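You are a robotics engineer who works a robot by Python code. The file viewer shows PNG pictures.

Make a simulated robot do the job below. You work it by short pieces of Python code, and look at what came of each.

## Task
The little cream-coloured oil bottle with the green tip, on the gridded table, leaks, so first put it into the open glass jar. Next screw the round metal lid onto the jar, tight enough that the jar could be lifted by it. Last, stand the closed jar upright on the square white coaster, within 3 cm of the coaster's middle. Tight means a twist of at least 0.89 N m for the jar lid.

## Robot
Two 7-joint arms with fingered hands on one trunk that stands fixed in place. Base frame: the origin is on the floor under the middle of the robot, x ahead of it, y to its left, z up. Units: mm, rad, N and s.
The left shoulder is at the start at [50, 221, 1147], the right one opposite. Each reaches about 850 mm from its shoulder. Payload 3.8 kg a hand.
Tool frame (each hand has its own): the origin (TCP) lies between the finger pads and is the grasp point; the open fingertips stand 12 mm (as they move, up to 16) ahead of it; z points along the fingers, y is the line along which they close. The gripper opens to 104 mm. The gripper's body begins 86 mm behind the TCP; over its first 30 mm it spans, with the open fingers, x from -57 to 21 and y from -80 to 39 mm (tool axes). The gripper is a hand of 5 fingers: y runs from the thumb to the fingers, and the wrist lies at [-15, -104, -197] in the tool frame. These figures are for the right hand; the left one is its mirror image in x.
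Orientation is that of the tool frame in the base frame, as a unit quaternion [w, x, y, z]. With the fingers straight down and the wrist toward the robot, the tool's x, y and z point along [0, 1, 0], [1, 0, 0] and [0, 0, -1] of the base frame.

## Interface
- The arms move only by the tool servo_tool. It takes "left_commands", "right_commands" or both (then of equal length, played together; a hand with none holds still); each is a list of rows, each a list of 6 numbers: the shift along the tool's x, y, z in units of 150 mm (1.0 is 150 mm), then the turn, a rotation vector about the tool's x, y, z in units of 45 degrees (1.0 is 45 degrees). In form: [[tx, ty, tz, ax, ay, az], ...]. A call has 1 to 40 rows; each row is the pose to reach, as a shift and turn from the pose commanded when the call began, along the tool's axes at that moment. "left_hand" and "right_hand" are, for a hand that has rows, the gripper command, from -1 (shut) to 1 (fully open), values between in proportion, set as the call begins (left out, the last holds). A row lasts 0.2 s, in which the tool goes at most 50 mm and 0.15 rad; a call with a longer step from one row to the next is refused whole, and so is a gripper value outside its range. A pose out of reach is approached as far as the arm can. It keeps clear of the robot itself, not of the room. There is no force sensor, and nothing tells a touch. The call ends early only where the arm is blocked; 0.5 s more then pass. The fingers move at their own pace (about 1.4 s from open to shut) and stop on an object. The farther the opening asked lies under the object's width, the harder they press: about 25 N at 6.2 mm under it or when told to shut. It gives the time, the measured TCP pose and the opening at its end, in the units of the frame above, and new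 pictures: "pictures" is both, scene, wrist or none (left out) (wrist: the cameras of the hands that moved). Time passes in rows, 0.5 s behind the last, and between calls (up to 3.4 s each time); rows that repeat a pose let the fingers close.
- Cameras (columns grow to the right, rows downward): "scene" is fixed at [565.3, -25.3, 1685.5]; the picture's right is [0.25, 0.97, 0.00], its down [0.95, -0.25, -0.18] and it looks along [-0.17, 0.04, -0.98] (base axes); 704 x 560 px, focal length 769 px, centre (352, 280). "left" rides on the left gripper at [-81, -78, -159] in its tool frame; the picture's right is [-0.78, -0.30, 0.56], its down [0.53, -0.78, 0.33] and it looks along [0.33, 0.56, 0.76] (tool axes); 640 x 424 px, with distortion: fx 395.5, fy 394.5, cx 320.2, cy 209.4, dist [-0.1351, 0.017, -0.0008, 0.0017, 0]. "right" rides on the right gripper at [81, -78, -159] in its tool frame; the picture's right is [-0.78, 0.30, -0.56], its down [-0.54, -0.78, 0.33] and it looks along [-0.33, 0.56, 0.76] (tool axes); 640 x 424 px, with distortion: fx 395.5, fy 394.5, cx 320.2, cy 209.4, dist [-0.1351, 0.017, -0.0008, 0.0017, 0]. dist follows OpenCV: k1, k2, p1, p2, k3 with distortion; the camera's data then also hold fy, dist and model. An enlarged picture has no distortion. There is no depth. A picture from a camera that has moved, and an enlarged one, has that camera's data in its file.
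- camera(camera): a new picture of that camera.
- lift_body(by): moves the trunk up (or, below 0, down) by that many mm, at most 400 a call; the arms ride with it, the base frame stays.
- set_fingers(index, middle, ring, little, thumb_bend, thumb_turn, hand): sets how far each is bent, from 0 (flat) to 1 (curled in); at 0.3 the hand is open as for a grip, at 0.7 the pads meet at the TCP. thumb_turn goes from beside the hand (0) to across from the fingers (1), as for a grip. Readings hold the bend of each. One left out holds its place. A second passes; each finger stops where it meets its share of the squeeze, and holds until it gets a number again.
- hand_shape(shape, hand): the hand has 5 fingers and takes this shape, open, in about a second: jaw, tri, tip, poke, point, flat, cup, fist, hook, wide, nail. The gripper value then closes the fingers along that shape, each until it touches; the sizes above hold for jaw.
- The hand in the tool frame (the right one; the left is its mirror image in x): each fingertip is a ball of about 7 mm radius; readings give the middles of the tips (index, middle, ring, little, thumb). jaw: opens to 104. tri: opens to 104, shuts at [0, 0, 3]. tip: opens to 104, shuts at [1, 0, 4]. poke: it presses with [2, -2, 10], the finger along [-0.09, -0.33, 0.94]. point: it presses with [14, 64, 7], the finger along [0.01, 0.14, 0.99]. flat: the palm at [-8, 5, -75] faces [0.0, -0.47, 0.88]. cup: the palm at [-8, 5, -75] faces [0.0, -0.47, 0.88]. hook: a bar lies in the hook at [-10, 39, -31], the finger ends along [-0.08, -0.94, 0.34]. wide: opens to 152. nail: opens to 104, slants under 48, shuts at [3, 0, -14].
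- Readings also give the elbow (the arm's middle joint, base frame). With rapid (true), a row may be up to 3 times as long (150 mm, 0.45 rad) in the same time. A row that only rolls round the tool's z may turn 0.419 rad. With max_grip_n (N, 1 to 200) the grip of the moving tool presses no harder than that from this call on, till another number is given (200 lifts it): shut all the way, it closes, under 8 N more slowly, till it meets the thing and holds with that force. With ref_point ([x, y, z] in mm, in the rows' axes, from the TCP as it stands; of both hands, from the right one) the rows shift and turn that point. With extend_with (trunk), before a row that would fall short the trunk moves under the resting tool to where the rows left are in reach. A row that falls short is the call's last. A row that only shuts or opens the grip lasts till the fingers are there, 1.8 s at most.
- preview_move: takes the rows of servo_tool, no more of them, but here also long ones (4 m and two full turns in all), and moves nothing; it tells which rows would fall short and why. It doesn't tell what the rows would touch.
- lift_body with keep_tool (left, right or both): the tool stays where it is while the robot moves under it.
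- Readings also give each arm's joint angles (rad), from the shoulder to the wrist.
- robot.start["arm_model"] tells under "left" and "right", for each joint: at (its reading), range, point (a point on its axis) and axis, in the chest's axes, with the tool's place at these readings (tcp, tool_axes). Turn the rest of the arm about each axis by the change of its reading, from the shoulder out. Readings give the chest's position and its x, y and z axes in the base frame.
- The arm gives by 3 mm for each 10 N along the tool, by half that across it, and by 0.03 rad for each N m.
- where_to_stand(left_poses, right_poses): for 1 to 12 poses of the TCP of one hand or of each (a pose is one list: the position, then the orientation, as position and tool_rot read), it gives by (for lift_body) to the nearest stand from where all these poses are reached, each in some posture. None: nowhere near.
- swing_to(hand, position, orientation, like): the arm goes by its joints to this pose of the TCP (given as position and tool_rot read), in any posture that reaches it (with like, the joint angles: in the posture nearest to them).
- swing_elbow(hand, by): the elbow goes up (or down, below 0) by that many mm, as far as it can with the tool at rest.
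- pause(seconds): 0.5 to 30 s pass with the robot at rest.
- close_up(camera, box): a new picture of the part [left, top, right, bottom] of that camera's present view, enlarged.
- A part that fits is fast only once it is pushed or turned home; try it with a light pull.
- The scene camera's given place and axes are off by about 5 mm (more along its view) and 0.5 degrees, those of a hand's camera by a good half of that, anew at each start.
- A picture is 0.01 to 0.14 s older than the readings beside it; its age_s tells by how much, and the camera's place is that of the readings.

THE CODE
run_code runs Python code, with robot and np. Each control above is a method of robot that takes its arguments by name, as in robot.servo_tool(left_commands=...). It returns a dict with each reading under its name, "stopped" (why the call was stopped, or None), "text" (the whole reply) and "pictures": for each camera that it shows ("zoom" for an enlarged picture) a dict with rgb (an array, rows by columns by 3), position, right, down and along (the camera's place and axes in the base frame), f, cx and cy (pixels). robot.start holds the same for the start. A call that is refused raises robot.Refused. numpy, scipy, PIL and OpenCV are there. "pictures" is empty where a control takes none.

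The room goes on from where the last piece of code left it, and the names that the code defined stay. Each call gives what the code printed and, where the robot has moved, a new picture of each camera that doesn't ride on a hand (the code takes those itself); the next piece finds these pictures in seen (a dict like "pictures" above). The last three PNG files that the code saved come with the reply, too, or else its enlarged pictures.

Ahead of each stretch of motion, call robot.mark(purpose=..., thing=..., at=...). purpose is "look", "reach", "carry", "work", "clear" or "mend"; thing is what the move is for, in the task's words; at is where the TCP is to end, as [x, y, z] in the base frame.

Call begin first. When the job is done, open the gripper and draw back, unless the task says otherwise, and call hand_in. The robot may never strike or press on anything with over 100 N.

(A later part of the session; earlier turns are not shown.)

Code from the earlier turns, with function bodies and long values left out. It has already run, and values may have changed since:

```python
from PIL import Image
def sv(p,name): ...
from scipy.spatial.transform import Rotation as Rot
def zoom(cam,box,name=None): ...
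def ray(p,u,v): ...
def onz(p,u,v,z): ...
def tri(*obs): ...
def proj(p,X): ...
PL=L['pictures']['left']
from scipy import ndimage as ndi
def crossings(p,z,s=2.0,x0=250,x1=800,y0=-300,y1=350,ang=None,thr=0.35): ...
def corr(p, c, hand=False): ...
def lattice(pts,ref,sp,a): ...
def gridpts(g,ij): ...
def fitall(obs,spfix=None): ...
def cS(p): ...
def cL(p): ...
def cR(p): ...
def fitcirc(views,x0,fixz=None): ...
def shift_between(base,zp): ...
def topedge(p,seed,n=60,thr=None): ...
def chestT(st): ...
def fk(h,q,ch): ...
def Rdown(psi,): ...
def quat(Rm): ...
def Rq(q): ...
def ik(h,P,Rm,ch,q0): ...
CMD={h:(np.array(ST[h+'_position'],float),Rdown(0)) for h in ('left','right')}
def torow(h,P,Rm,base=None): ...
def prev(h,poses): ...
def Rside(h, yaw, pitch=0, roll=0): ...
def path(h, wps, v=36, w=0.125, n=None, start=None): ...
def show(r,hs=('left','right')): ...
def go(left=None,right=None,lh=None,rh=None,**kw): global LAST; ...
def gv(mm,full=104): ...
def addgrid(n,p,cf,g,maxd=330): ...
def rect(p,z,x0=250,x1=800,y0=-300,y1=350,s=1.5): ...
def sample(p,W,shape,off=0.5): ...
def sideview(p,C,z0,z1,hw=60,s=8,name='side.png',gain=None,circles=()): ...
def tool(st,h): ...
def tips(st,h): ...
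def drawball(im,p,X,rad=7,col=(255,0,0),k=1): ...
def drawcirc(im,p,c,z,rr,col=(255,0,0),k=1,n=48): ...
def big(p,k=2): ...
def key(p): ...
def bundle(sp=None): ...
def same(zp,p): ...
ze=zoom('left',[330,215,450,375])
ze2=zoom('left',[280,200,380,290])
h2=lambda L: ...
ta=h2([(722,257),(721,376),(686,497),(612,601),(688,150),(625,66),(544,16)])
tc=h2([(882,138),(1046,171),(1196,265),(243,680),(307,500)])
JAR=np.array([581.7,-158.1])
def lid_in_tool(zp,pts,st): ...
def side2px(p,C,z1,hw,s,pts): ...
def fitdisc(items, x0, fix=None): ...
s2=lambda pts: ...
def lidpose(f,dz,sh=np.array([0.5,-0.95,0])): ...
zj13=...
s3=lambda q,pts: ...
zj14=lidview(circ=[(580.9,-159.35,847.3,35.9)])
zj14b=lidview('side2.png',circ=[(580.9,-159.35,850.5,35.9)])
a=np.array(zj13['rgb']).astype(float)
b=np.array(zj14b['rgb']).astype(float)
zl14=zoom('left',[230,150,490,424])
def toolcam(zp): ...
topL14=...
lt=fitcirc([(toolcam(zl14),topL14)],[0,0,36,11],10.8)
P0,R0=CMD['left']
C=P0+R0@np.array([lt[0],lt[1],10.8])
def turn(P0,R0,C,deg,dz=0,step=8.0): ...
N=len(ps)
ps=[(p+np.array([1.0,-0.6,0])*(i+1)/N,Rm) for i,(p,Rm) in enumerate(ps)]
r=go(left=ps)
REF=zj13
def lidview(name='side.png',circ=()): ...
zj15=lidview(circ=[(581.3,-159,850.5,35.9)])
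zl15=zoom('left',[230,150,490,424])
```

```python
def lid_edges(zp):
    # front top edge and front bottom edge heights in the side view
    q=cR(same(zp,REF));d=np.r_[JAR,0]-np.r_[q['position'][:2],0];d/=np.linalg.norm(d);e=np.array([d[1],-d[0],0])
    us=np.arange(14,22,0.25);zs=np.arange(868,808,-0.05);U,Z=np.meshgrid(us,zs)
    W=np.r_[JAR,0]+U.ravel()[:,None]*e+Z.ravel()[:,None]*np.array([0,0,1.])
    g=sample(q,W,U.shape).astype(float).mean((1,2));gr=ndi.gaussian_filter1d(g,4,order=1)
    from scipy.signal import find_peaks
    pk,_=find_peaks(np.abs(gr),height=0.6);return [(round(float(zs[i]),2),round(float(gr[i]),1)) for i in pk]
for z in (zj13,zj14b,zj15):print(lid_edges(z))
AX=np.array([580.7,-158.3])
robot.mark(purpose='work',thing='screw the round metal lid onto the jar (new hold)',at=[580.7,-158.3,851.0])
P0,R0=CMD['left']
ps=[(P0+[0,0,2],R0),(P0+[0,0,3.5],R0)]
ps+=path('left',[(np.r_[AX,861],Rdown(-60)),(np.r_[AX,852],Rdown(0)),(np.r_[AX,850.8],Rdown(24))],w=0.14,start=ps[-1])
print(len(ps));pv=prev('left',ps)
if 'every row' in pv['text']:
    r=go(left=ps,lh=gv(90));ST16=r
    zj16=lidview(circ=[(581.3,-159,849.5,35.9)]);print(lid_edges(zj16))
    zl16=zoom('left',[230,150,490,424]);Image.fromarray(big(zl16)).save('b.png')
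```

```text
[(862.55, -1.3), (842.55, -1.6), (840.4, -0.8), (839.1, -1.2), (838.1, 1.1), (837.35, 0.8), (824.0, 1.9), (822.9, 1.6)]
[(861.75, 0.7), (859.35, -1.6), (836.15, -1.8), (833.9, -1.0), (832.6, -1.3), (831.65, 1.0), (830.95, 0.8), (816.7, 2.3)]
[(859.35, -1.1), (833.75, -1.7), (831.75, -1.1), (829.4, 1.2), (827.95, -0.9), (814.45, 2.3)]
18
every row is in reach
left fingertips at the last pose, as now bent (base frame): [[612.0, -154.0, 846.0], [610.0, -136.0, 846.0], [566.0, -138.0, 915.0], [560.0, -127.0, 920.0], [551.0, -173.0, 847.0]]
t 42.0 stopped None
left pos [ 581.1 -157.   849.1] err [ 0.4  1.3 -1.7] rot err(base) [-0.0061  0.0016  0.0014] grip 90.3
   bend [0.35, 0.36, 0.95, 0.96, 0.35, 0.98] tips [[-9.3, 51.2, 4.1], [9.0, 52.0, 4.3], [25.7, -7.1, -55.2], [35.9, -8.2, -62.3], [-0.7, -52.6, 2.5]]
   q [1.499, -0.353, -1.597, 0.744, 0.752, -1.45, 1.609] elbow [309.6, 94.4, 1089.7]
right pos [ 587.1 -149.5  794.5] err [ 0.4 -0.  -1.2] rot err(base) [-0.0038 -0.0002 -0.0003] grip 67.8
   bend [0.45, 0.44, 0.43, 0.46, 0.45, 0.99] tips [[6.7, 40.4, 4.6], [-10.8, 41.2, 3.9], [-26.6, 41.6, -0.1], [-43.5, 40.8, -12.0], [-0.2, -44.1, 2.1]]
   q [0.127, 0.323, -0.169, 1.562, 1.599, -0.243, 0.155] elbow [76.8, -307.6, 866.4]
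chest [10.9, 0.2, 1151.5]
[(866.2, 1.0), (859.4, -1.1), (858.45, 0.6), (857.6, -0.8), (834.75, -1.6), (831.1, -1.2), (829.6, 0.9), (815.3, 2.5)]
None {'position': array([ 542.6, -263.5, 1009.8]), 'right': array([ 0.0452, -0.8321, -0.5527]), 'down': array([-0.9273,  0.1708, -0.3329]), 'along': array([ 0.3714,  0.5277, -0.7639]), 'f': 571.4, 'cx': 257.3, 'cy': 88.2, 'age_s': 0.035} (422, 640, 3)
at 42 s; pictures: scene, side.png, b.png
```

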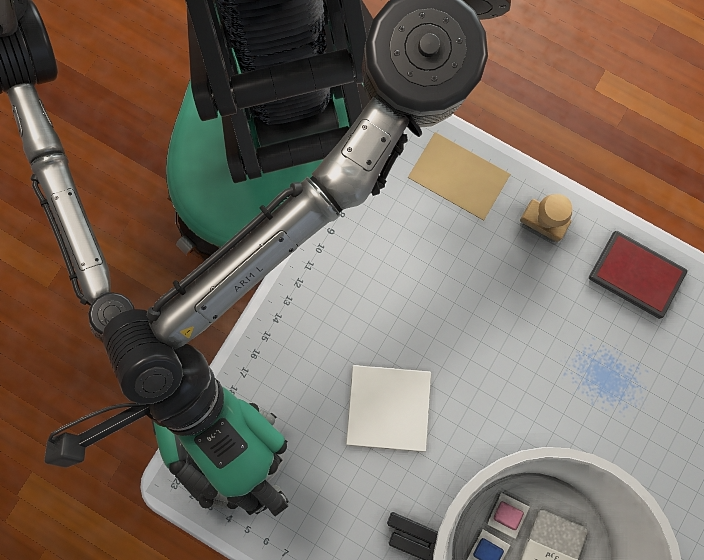

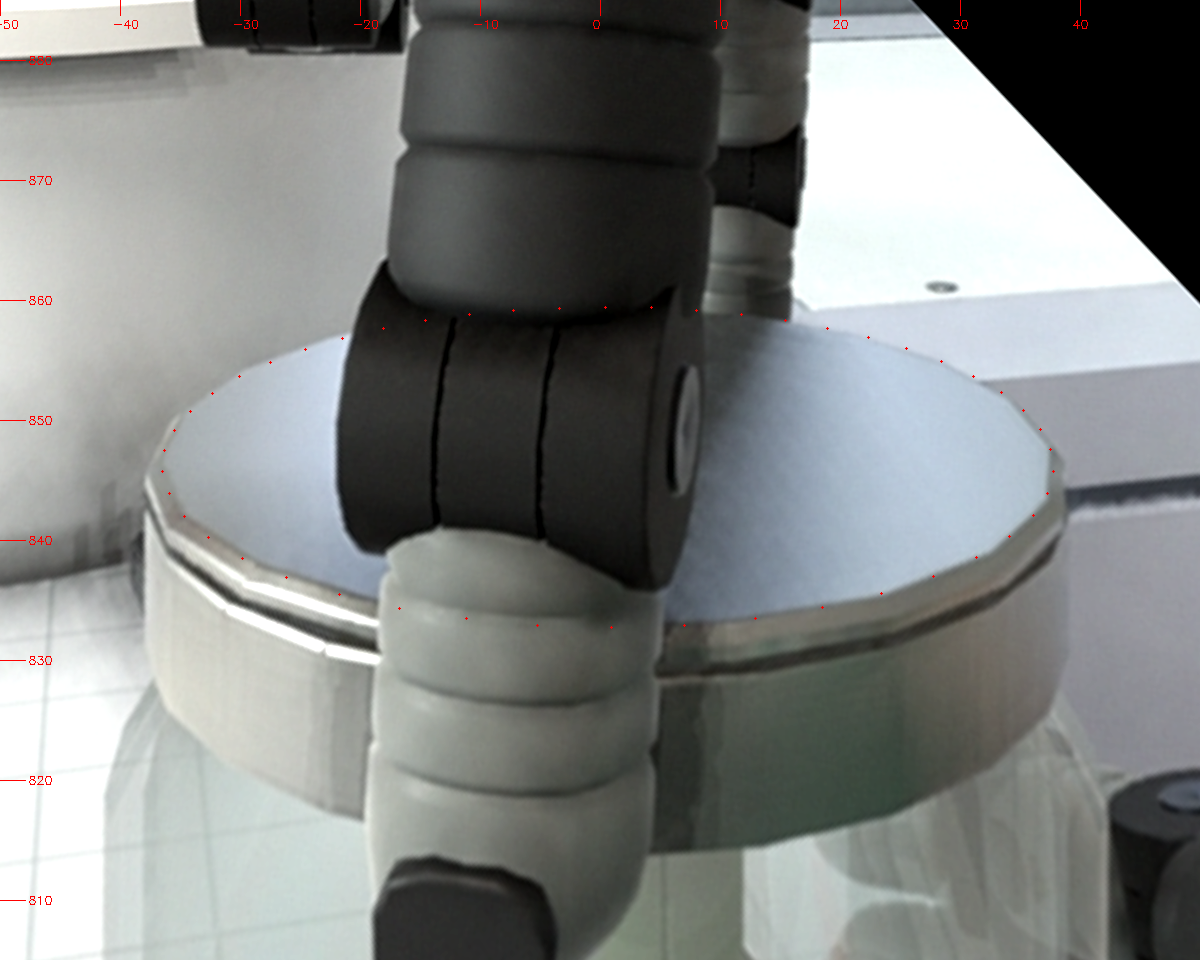

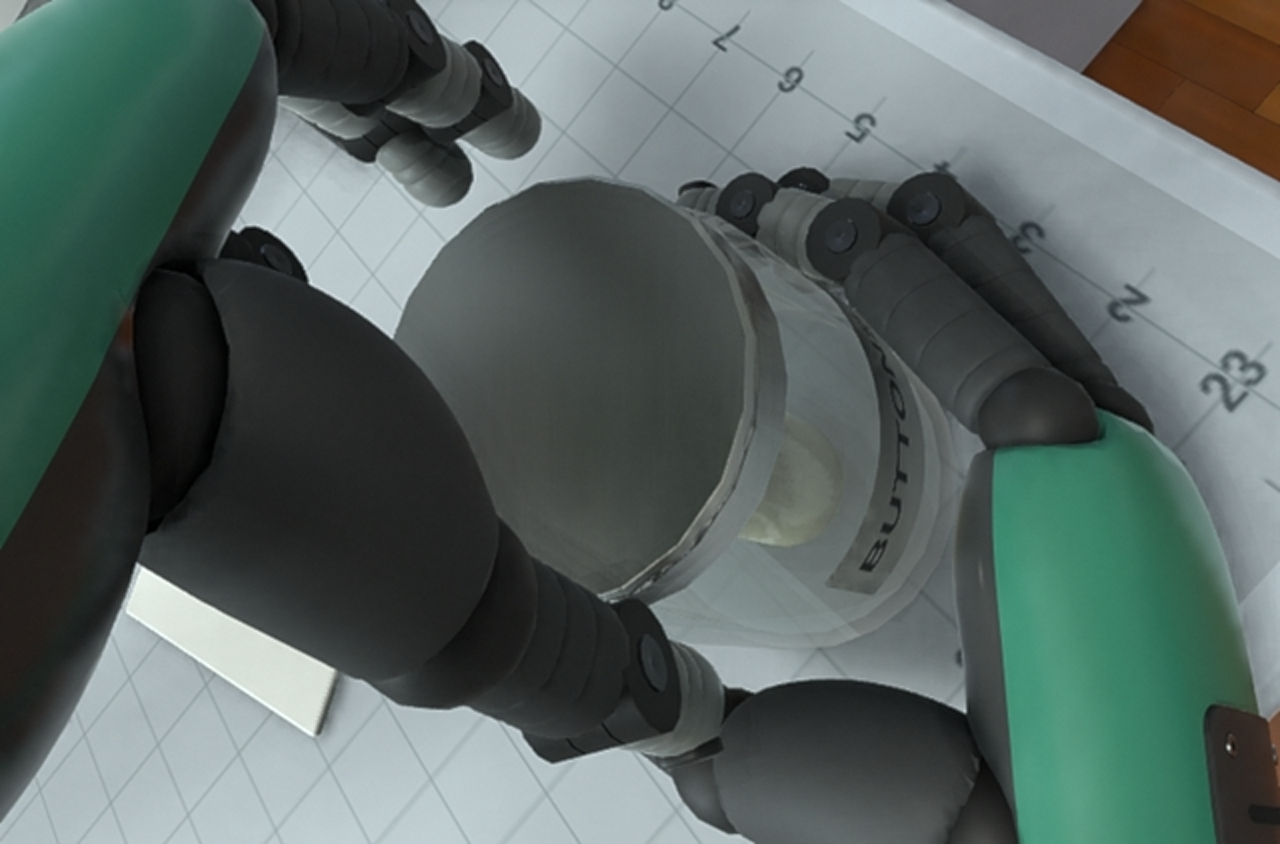

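```python
t16=h2([(602,180),(655,192),(699,225),(731,273),(747,334),(743,402),(720,470),(681,530),(630,576),(548,182),(492,203),(445,243),(411,297)])
for z in (-1,0,1,2,3): fitcirc([(toolcam(zl16),t16)],[0,0,36,z],z)
```

```text
[-0.2 -1.2 35.4 -1. ] rms 0.36
[ 0.3 -0.7 35.7  0. ] rms 0.36
[ 0.7 -0.2 35.9  1. ] rms 0.37
[ 1.2  0.2 36.1  2. ] rms 0.37
[ 1.7  0.7 36.3  3. ] rms 0.37
at 42 s; pictures: none, as the robot has not moved
```

```python
robot.mark(purpose='work',thing='screw the round metal lid onto the jar',at=[580.7,-158.3,850.0])
r=go(left=[CMD['left']],right=[CMD['right']],lh=-1,rh=-1,max_grip_n=200);ST17=r
zj17=lidview(circ=[(581.3,-159,849.5,35.9)]);print(lid_edges(zj17))
zl17=zoom('left',[230,150,490,424]);Image.fromarray(big(zl17)).save('b.png')
a=np.array(zj16['rgb']).astype(float);b=np.array(zj17['rgb']).astype(float)
Image.fromarray(((a+b)/2).astype('uint8')).resize((1280,844)).save('a.png')
```

```text
t 44.4 stopped None
left pos [ 580.7 -157.3  849.5] err [ 0.   1.  -1.3] rot err(base) [-0.0005 -0.0044 -0.0013] grip 61.9
   bend [0.45, 0.45, 1.0, 1.0, 0.48, 1.0] tips [[-8.8, 40.0, 5.0], [9.1, 39.0, 4.0], [24.7, -5.6, -64.6], [36.4, -6.2, -70.8], [-0.1, -41.7, 3.1]]
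   q [1.501, -0.351, -1.599, 0.75, 0.749, -1.452, 1.611] elbow [307.9, 93.3, 1092.0]
right pos [ 587.  -149.9  794.8] err [ 0.3 -0.4 -0.9] rot err(base) [-0.0026  0.0038  0.0018] grip 63.2
   bend [0.45, 0.45, 0.44, 0.47, 0.49, 0.99] tips [[6.1, 39.0, 4.5], [-11.3, 39.7, 3.6], [-28.2, 41.6, -0.1], [-43.3, 40.5, -11.6], [0.9, -43.4, 2.2]]
   q [0.129, 0.326, -0.169, 1.564, 1.597, -0.244, 0.161] elbow [78.2, -308.5, 867.4]
chest [11.1, 0.2, 1151.5]
[(864.6, 1.0), (859.35, -1.0), (857.9, -0.6), (834.9, -1.8), (831.2, -1.5), (829.8, 1.4), (815.3, 2.9)]
None {'position': array([ 540.6, -263.3, 1009.8]), 'right': array([ 0.0447, -0.8303, -0.5556]), 'down': array([-0.925 ,  0.1756, -0.3368]), 'along': array([ 0.3772,  0.529 , -0.7601]), 'f': 571.4, 'cx': 257.3, 'cy': 88.2, 'age_s': 0.027} (422, 640, 3)
at 44 s; pictures: scene, side.png, b.png, a.png
```

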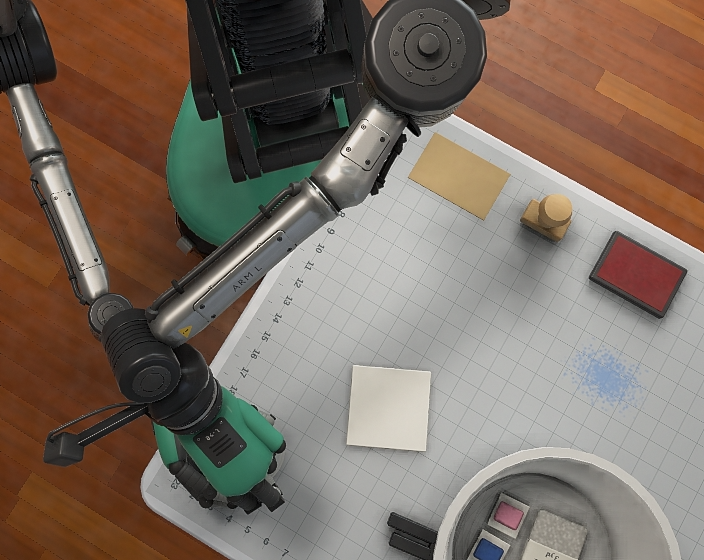

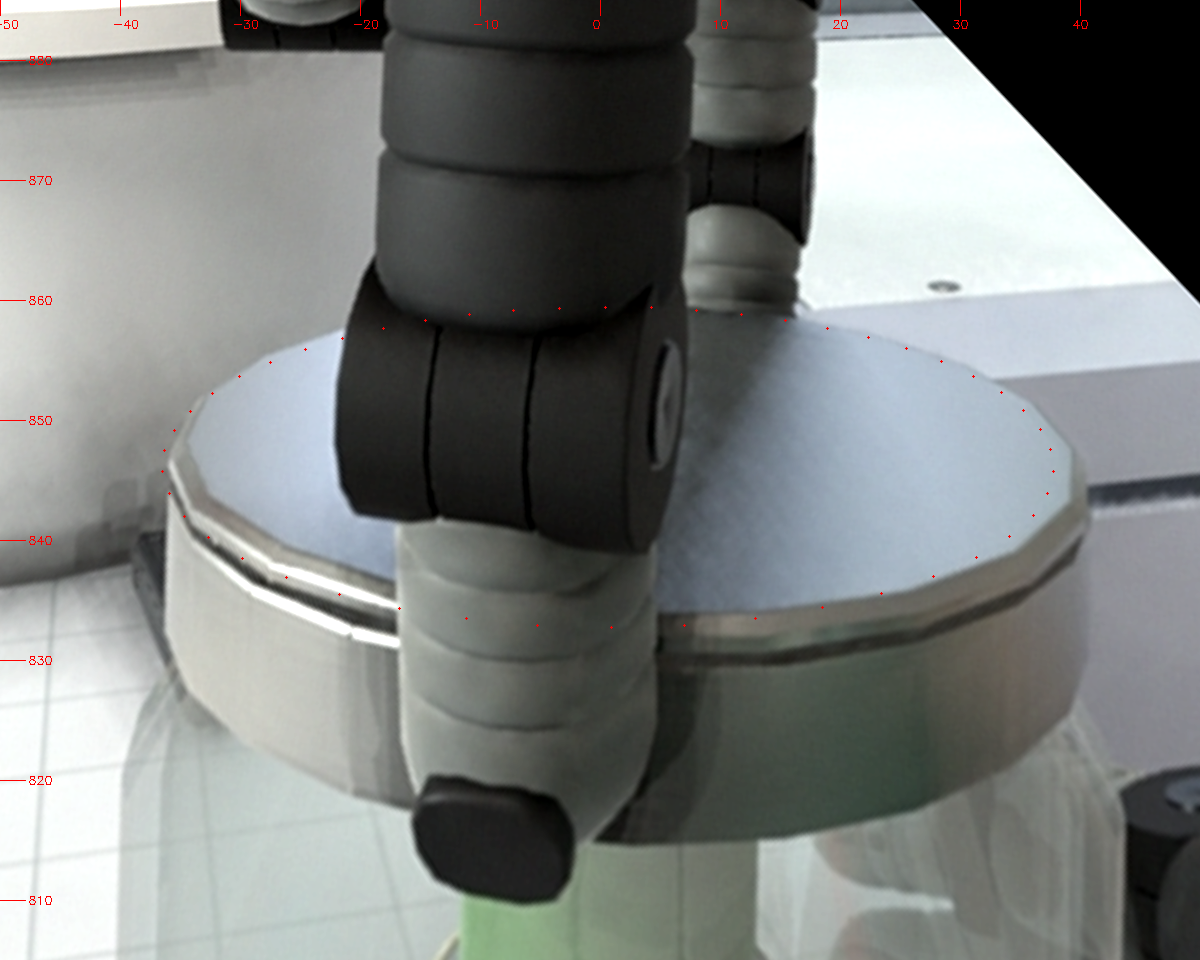

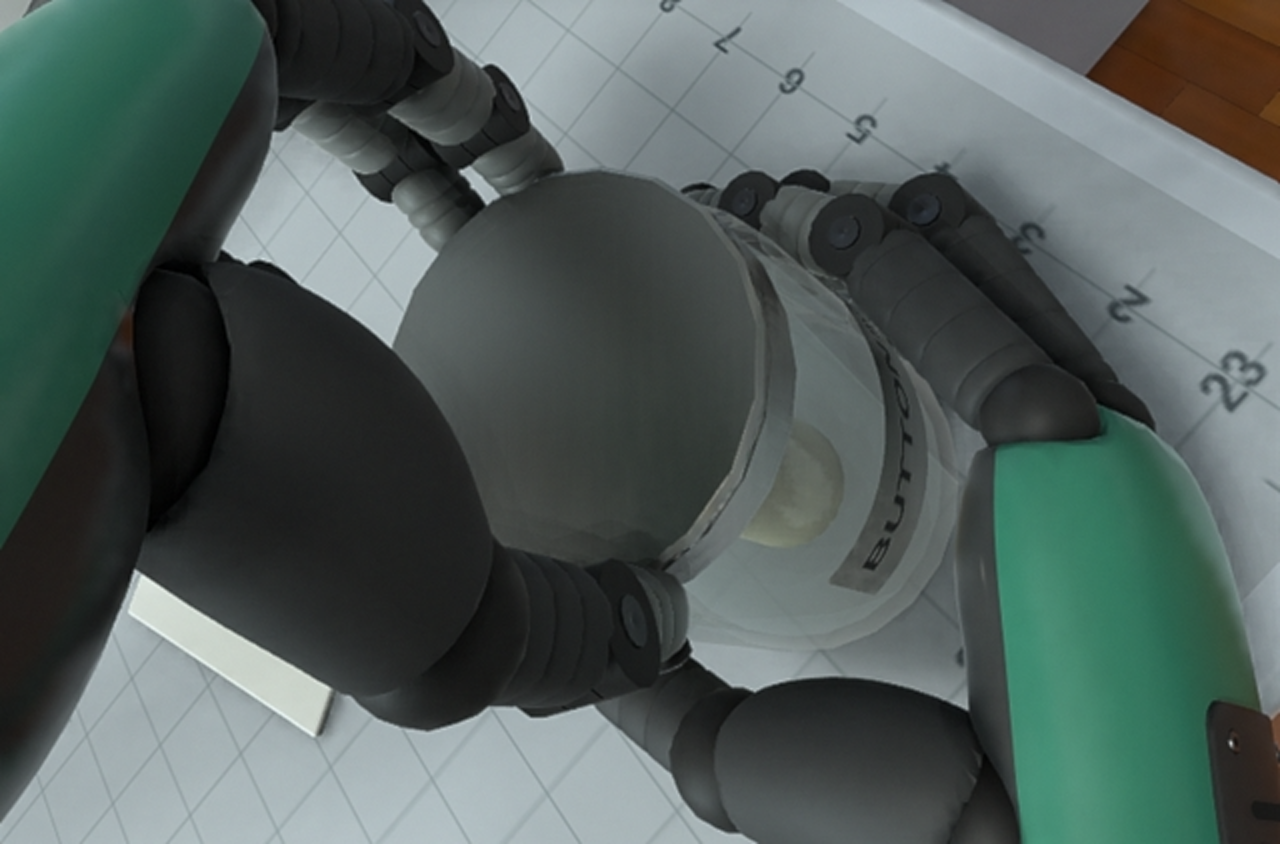

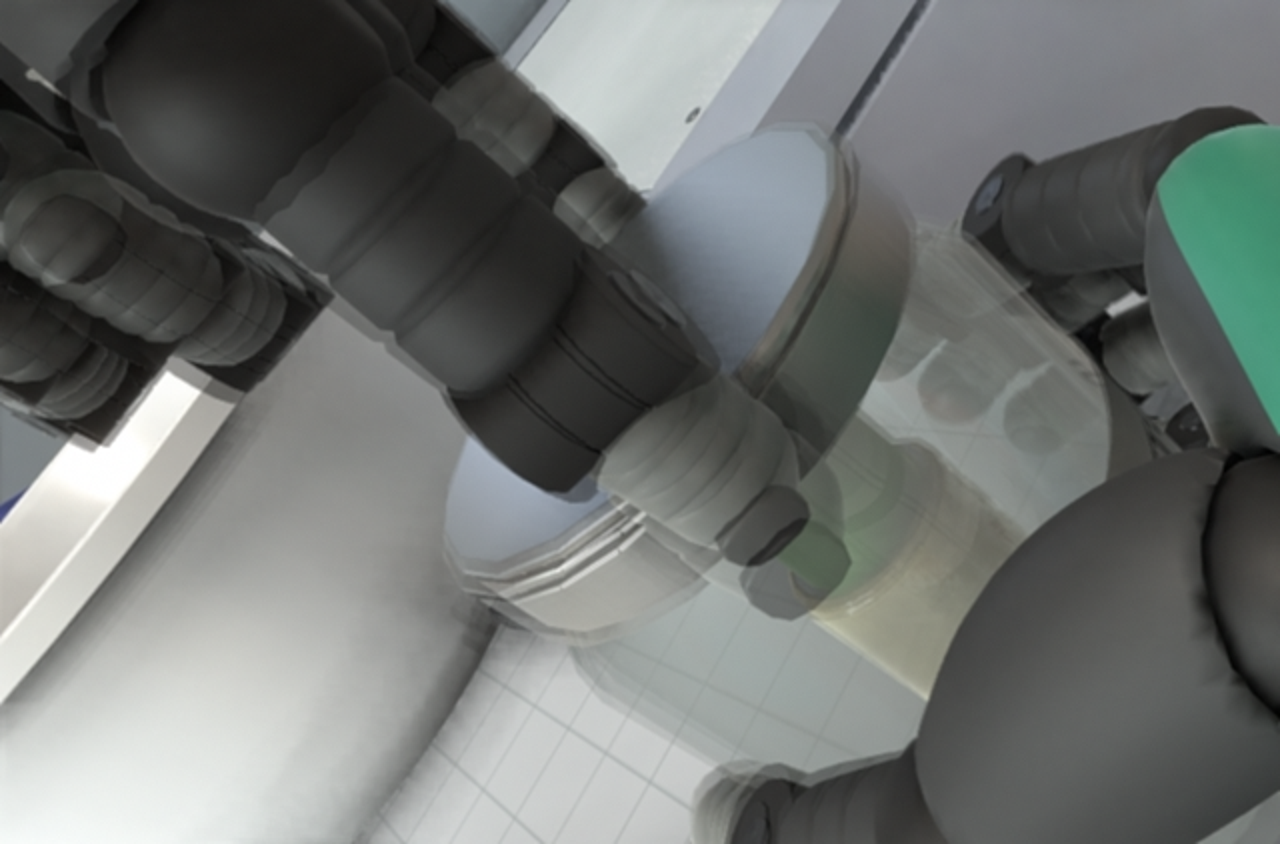

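```python
t17=h2([(606,172),(660,182),(705,213),(738,261),(755,322),(753,390),(730,459),(691,521),(552,175),(498,196),(448,237),(413,291)])
f=fitcirc([(toolcam(zl17),t17)],[0,0,36,2],2)
P0,R0=CMD['left'];C=P0+R0@np.array([f[0],f[1]-0.5,2]);print(C)
ps=turn(P0,R0,C,-110,-2.0,7.8)
pv=prev('left',ps)
if 'every row' in pv['text']:
    r=go(left=ps);ST18=r
    zj18=lidview(circ=[(581.3,-159,848.5,35.9)]);print(lid_edges(zj18))
    zl18=zoom('left',[230,150,490,424]);Image.fromarray(big(zl18)).save('b.png')
    PR18=robot.camera(camera='right')['pictures']['right'];sv(PR18,'right.png')
```

```text
[-0.2  0.8 36.4  2. ] rms 0.47
[ 581.04104842 -158.39268299  848.8       ]
every row is in reach
left fingertips at the last pose, as now bent (base frame): [[575.0, -199.0, 844.0], [593.0, -197.0, 844.0], [606.0, -152.0, 913.0], [618.0, -150.0, 918.0], [579.0, -117.0, 845.0]]
t 48.0 stopped None
left pos [ 582.2 -159.   848.2] err [ 1.  -0.9 -0.6] rot err(base) [-0.0079 -0.0023 -0.0018] grip 60.0
   bend [0.45, 0.45, 1.0, 1.0, 0.49, 1.0] tips [[-8.8, 40.0, 5.0], [9.1, 39.0, 4.0], [24.5, -3.5, -65.3], [36.4, -6.2, -70.8], [0.0, -40.6, 3.1]]
   q [1.454, -0.175, -1.361, 0.557, 1.74, -1.051, -0.944] elbow [327.5, 139.8, 1079.9]
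right pos [ 585.5 -147.9  795.8] err [-1.2  1.6  0.1] rot err(base) [-0.0047  0.0008 -0.0035] grip 63.3
   bend [0.46, 0.45, 0.44, 0.46, 0.48, 1.0] tips [[6.1, 39.0, 4.5], [-11.3, 39.7, 3.6], [-26.6, 41.4, -0.1], [-43.3, 41.0, -11.5], [-1.1, -42.9, 3.8]]
   q [0.126, 0.316, -0.168, 1.559, 1.606, -0.243, 0.14] elbow [75.8, -307.1, 867.1]
chest [10.5, -1.1, 1153.7]
[(859.35, -0.9), (831.7, -0.9), (829.3, -0.9), (826.9, 0.9), (825.65, -0.9), (812.15, 2.3)]
None {'position': array([ 495.2,  -85.1, 1007.6]), 'right': array([-0.7941,  0.2357, -0.5602]), 'down': array([ 0.4801,  0.8083, -0.3407]), 'along': array([ 0.3725, -0.5395, -0.7551]), 'f': 571.4, 'cx': 257.3, 'cy': 88.2, 'age_s': 0.039} (422, 640, 3)
at 48 s; pictures: scene, side.png, b.png, right.png
```

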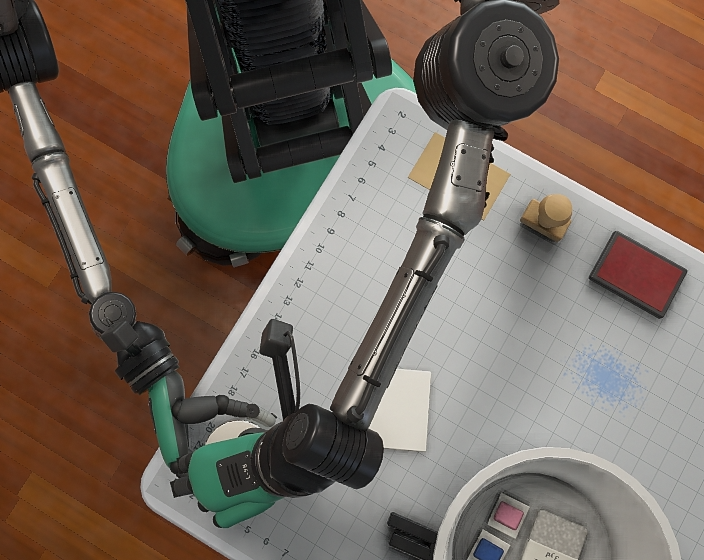

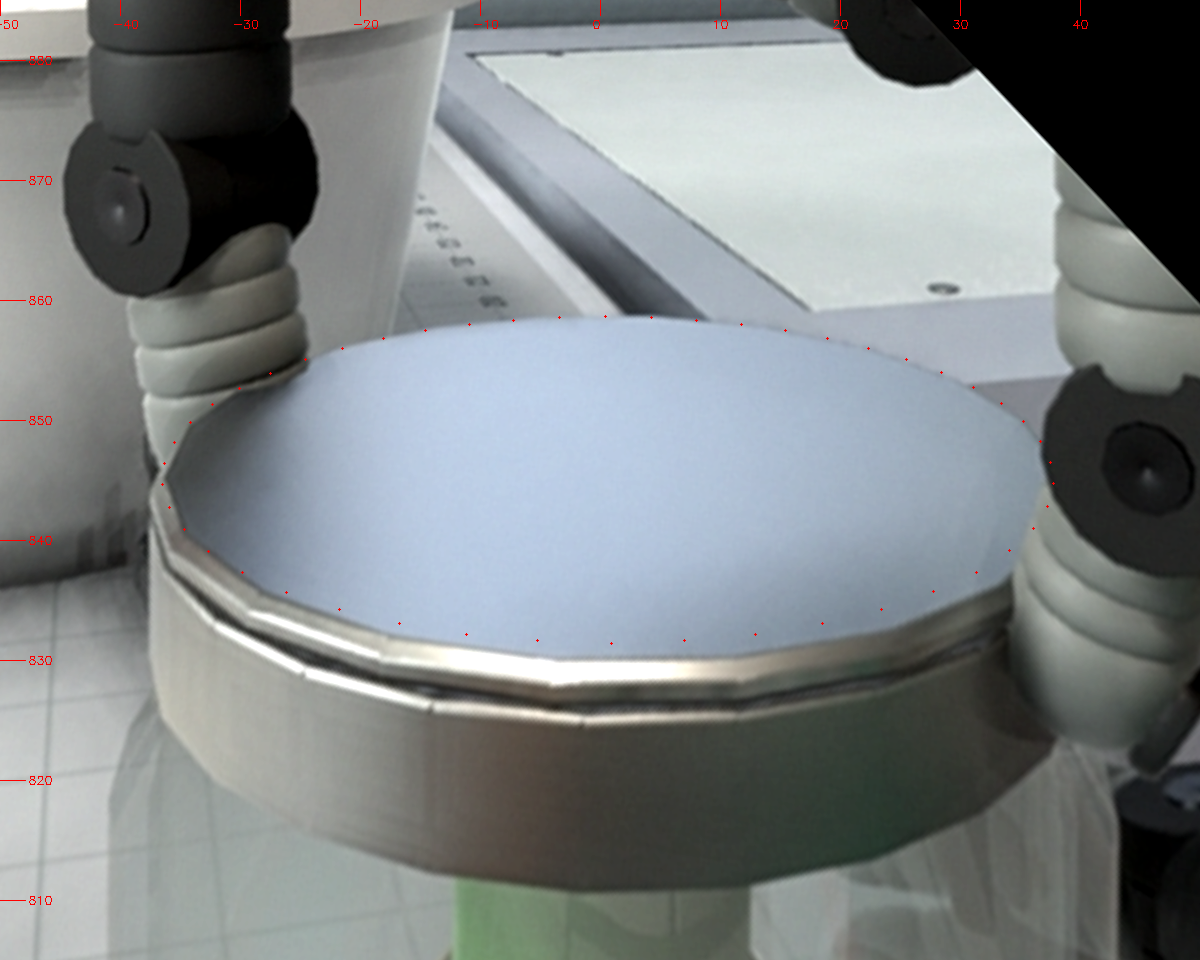

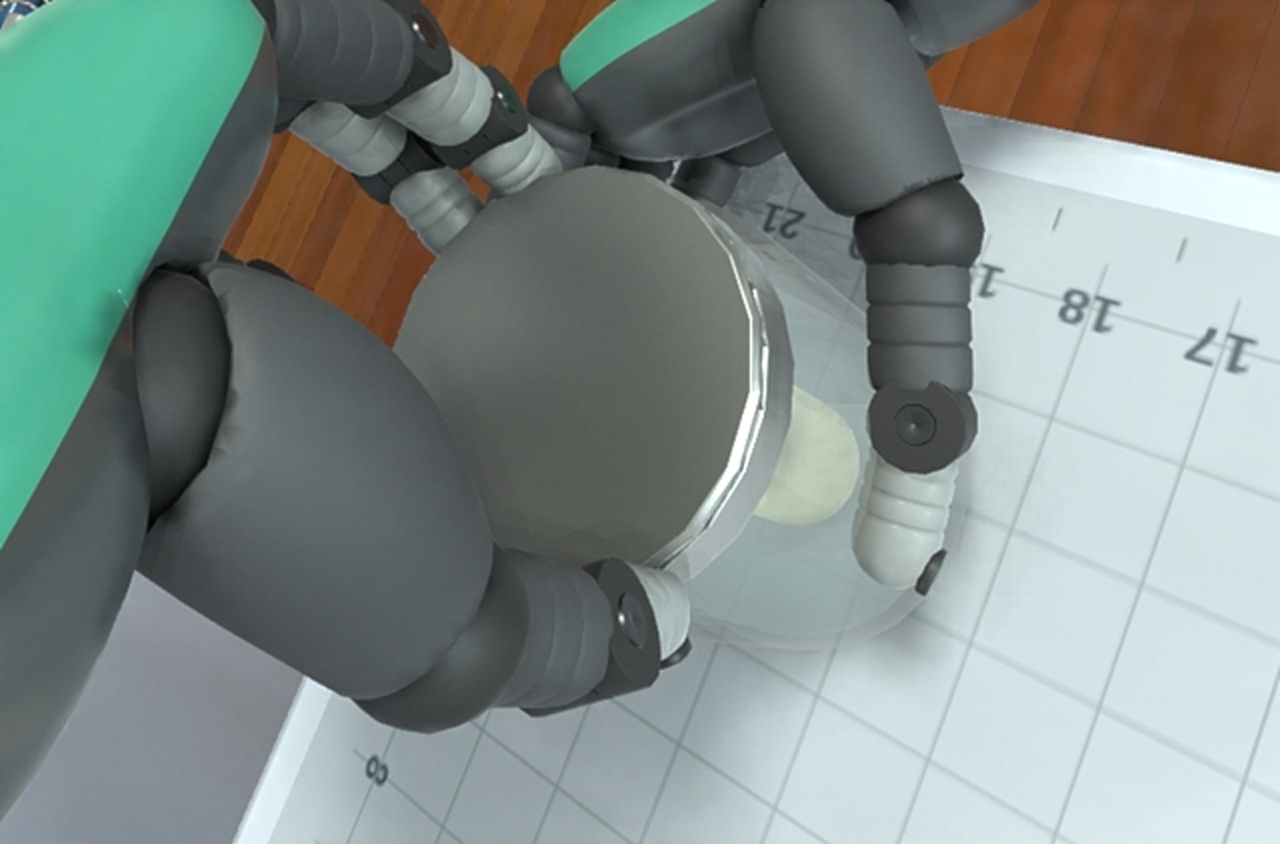

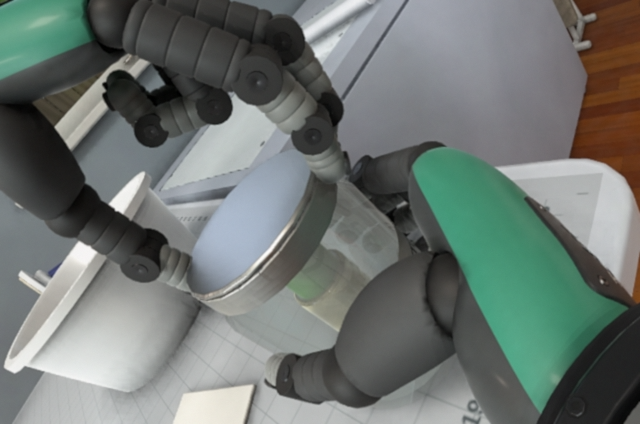

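```python
def lidtool(zl,pts,z=2): return fitcirc([(toolcam(zl),h2(pts))],[0,0,36,z],z)
robot.mark(purpose='work',thing='screw the round metal lid onto the jar (new hold)',at=[581.0,-158.4,849.0])
P0,R0=CMD['left']
ps=[(P0,R0)]+path('left',[(np.array([581.0,-158.5,849.6]),Rdown(24))],w=0.14)
r=go(left=ps,lh=gv(88))
r=go(left=[CMD['left']],lh=-1);ST19=r
zj19=lidview(circ=[(581.3,-159,848.3,35.9)])
zl19=zoom('left',[230,150,490,424]);Image.fromarray(big(zl19)).save('a.png')
robot.mark(purpose='work',thing='screw the round metal lid onto the jar',at=[581.0,-158.4,848.5])
P0,R0=CMD['left'];C=P0+R0@np.array([0,0.3,2])
r=go(left=turn(P0,R0,C,-54,-1.0,7.8));ST20=r
zj20=lidview('side2.png',circ=[(581.3,-159,847.6,35.9)])
zl20=zoom('left',[230,150,490,424]);Image.fromarray(big(zl20)).save('b.png')
```

```text
t 53.0 stopped None
left pos [ 581.4 -159.6  849.4] err [ 0.4 -1.1 -0.2] rot err(base) [-0.0017  0.0011 -0.0013] grip 89.4
   bend [0.36, 0.36, 0.95, 0.96, 0.36, 0.98] tips [[-8.3, 51.3, 4.0], [9.2, 51.8, 3.5], [24.8, -6.8, -55.5], [36.1, -7.9, -61.6], [-0.3, -51.8, 2.7]]
   q [1.487, -0.367, -1.578, 0.721, 0.726, -1.452, 1.592] elbow [306.2, 90.4, 1087.7]
right pos [ 587.7 -147.4  794.3] err [ 1.   2.1 -1.4] rot err(base) [-0.0038 -0.0002 -0.0003] grip 62.9
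   bend [0.46, 0.45, 0.44, 0.47, 0.48, 0.99] tips [[6.1, 39.0, 4.5], [-11.3, 39.7, 3.6], [-26.6, 41.4, -0.1], [-42.6, 40.0, -10.8], [-0.2, -42.7, 2.7]]
   q [0.129, 0.323, -0.169, 1.56, 1.602, -0.243, 0.15] elbow [74.1, -308.3, 867.5]
chest [9.3, 0.6, 1151.5]
t 54.4 stopped None
left pos [ 581.4 -159.7  848.9] err [ 0.4 -1.2 -0.7] rot err(base) [-0.0034  0.0022 -0.003 ] grip 66.3
   bend [0.45, 0.45, 0.97, 0.98, 0.44, 0.99] tips [[-9.2, 39.9, 3.9], [8.9, 39.7, 2.5], [25.6, -7.1, -58.4], [35.4, -8.6, -63.9], [0.4, -42.3, 2.5]]
   q [1.485, -0.367, -1.576, 0.719, 0.728, -1.45, 1.59] elbow [306.2, 90.4, 1087.7]
right pos [ 587.8 -147.5  794.4] err [ 1.1  2.  -1.3] rot err(base) [-0.0038 -0.0002 -0.0003] grip 62.9
   bend [0.46, 0.45, 0.44, 0.47, 0.48, 0.99] tips [[6.1, 39.0, 4.5], [-11.3, 39.7, 3.6], [-26.6, 41.4, -0.1], [-42.6, 40.0, -10.8], [-0.2, -42.7, 2.7]]
   q [0.129, 0.323, -0.169, 1.56, 1.602, -0.243, 0.15] elbow [74.1, -308.3, 867.5]
chest [9.3, 0.5, 1151.5]
None {'position': array([ 542.5, -265.6, 1008.6]), 'right': array([ 0.0415, -0.8304, -0.5557]), 'down': array([-0.9274,  0.1749, -0.3307]), 'along': array([ 0.3718,  0.529 , -0.7628]), 'f': 571.4, 'cx': 257.3, 'cy': 88.2, 'age_s': 0.044} (422, 640, 3)
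t 56.5 stopped None
left pos [ 581.6 -158.6  848.3] err [ 0.6 -0.4 -0.3] rot err(base) [0.0035 0.002  0.0233] grip 61.0
   bend [0.45, 0.47, 1.0, 1.0, 0.49, 0.96] tips [[-6.6, 40.1, 3.7], [10.5, 36.6, 3.9], [24.9, -3.8, -65.6], [37.0, -5.3, -69.9], [-6.9, -41.2, 2.9]]
   q [1.484, -0.01, -1.555, 1.119, 0.916, -0.991, 0.784] elbow [336.2, 189.6, 1082.0]
right pos [ 587.2 -149.6  794.3] err [ 0.5 -0.1 -1.4] rot err(base) [-0.0092 -0.0061 -0.0256] grip 63.0
   bend [0.45, 0.45, 0.44, 0.47, 0.48, 0.99] tips [[6.1, 39.0, 4.5], [-11.3, 39.7, 3.6], [-26.6, 41.4, -0.1], [-42.6, 40.0, -10.8], [0.8, -42.9, 2.9]]
   q [0.122, 0.325, -0.178, 1.573, 1.569, -0.206, 0.182] elbow [73.3, -312.3, 870.9]
chest [11.5, 0.5, 1151.2]
None {'position': array([ 476.1, -192.3, 1008.3]), 'right': array([-0.6328, -0.536 , -0.5588]), 'down': array([-0.4235,  0.8438, -0.3299]), 'along': array([ 0.6483,  0.0279, -0.7609]), 'f': 571.4, 'cx': 257.3, 'cy': 88.2, 'age_s': 0.034} (422, 640, 3)
at 57 s; pictures: scene, a.png, side2.png, b.png
```

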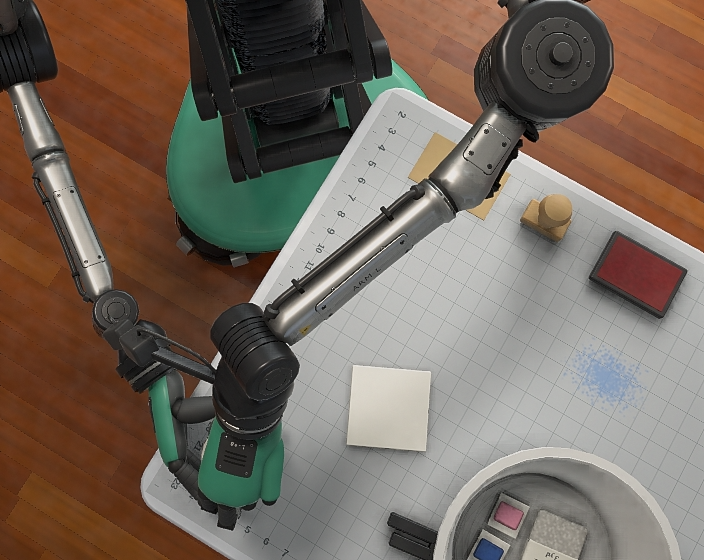

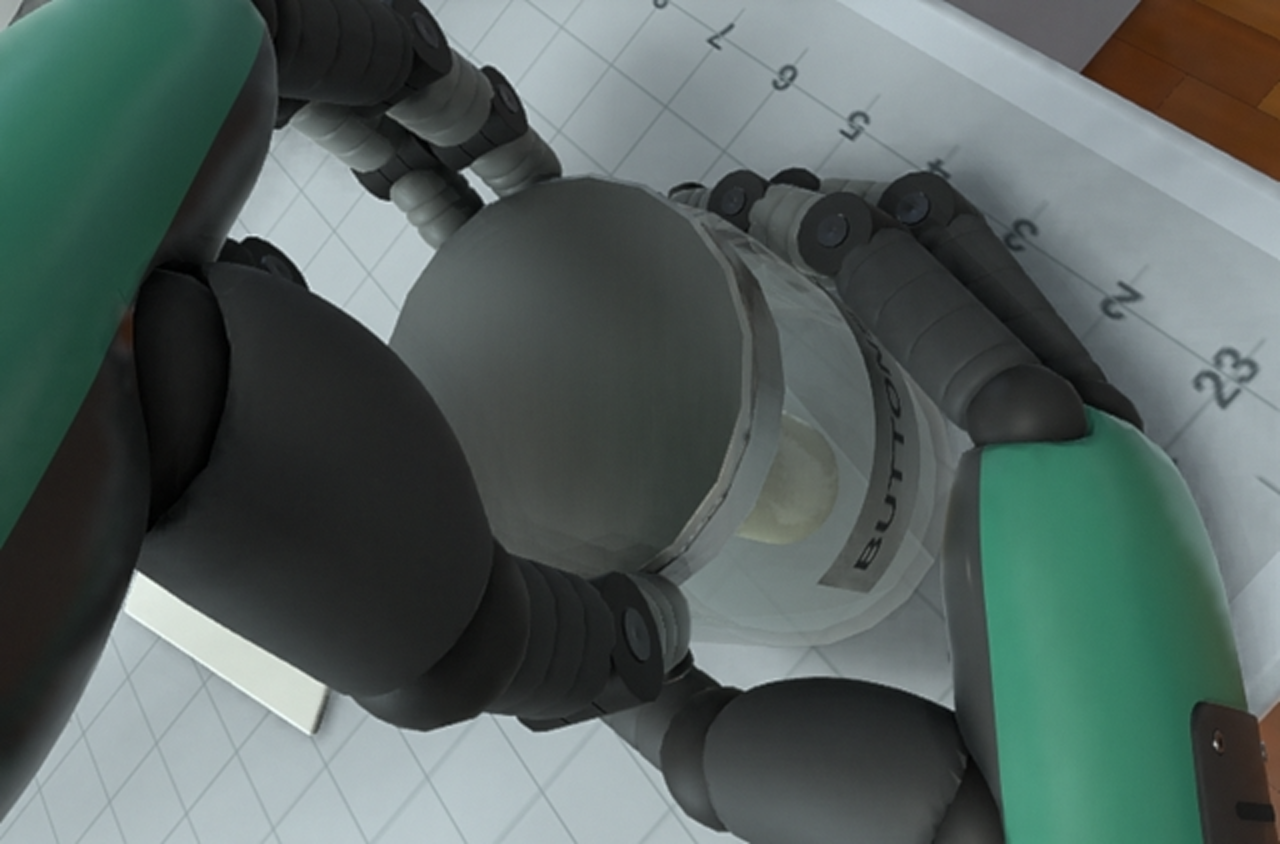

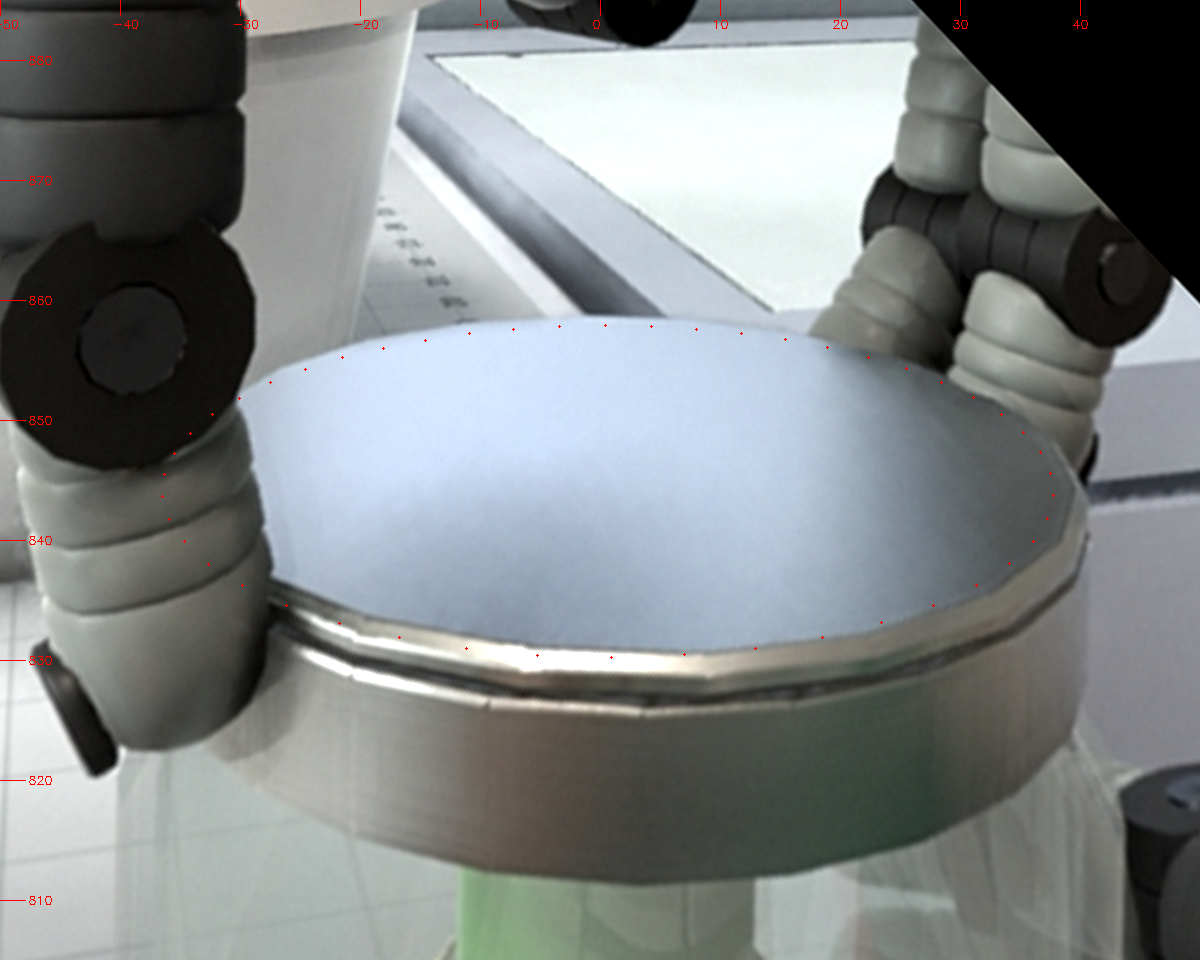

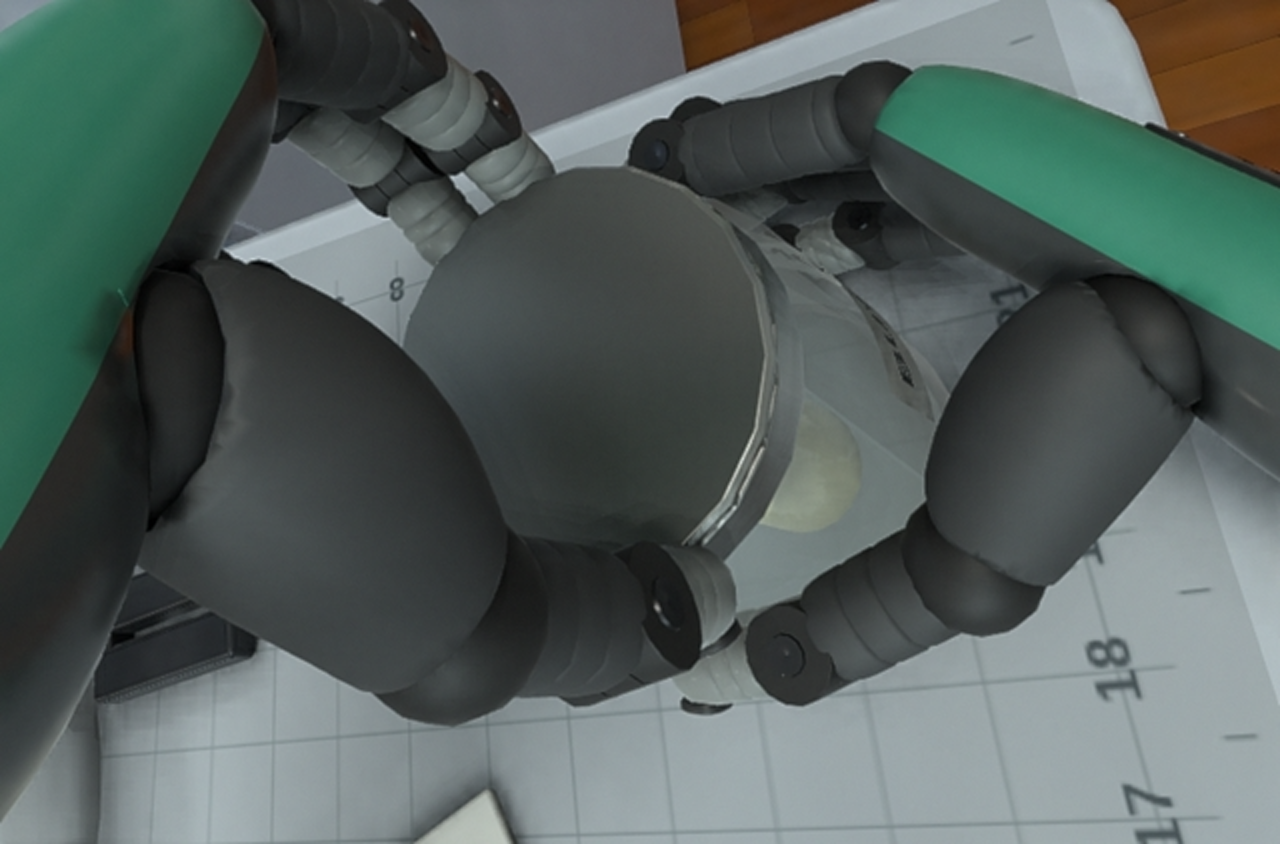

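```python
P0,R0=CMD['left']
r=go(left=turn(P0,R0,C,-13,-0.2,4.5));ST21=r
zj21=lidview('side2.png',circ=[(581.3,-159,847.6,35.9)])
zl21=zoom('left',[230,150,490,424]);Image.fromarray(big(zl21)).save('b.png')
PR21=robot.camera(camera='right')['pictures']['right'];sv(PR21,'right.png')
```

```text
t 57.9 stopped None
left pos [ 584.6 -158.1  849. ] err [3.5 0.1 0.6] rot err(base) [ 0.0032 -0.0073  0.0291] grip 57.2
   bend [0.44, 0.47, 1.0, 1.0, 0.5, 1.0] tips [[-9.0, 40.8, 4.4], [9.1, 36.8, 3.8], [24.9, -3.8, -65.6], [37.0, -5.3, -69.9], [7.1, -38.7, 2.2]]
   q [1.48, 0.017, -1.543, 1.093, 1.07, -0.89, 0.468] elbow [334.5, 199.1, 1081.8]
right pos [ 586.2 -150.8  794.3] err [-0.5 -1.3 -1.4] rot err(base) [-0.0068 -0.0051 -0.0297] grip 63.3
   bend [0.45, 0.45, 0.44, 0.47, 0.48, 0.98] tips [[6.1, 39.0, 4.5], [-9.7, 39.8, 3.0], [-26.6, 41.4, -0.1], [-41.1, 40.2, -12.6], [2.0, -43.8, 3.2]]
   q [0.119, 0.325, -0.178, 1.574, 1.567, -0.202, 0.183] elbow [71.5, -308.3, 870.0]
chest [9.7, 0.1, 1152.1]
None {'position': array([ 471.5, -167.8, 1007.8]), 'right': array([-0.7305, -0.3853, -0.5639]), 'down': array([-0.2273,  0.9158, -0.3313]), 'along': array([ 0.6441, -0.1137, -0.7564]), 'f': 571.4, 'cx': 257.3, 'cy': 88.2, 'age_s': 0.022} (422, 640, 3)
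at 58 s; pictures: scene, side2.png, b.png, right.png
```

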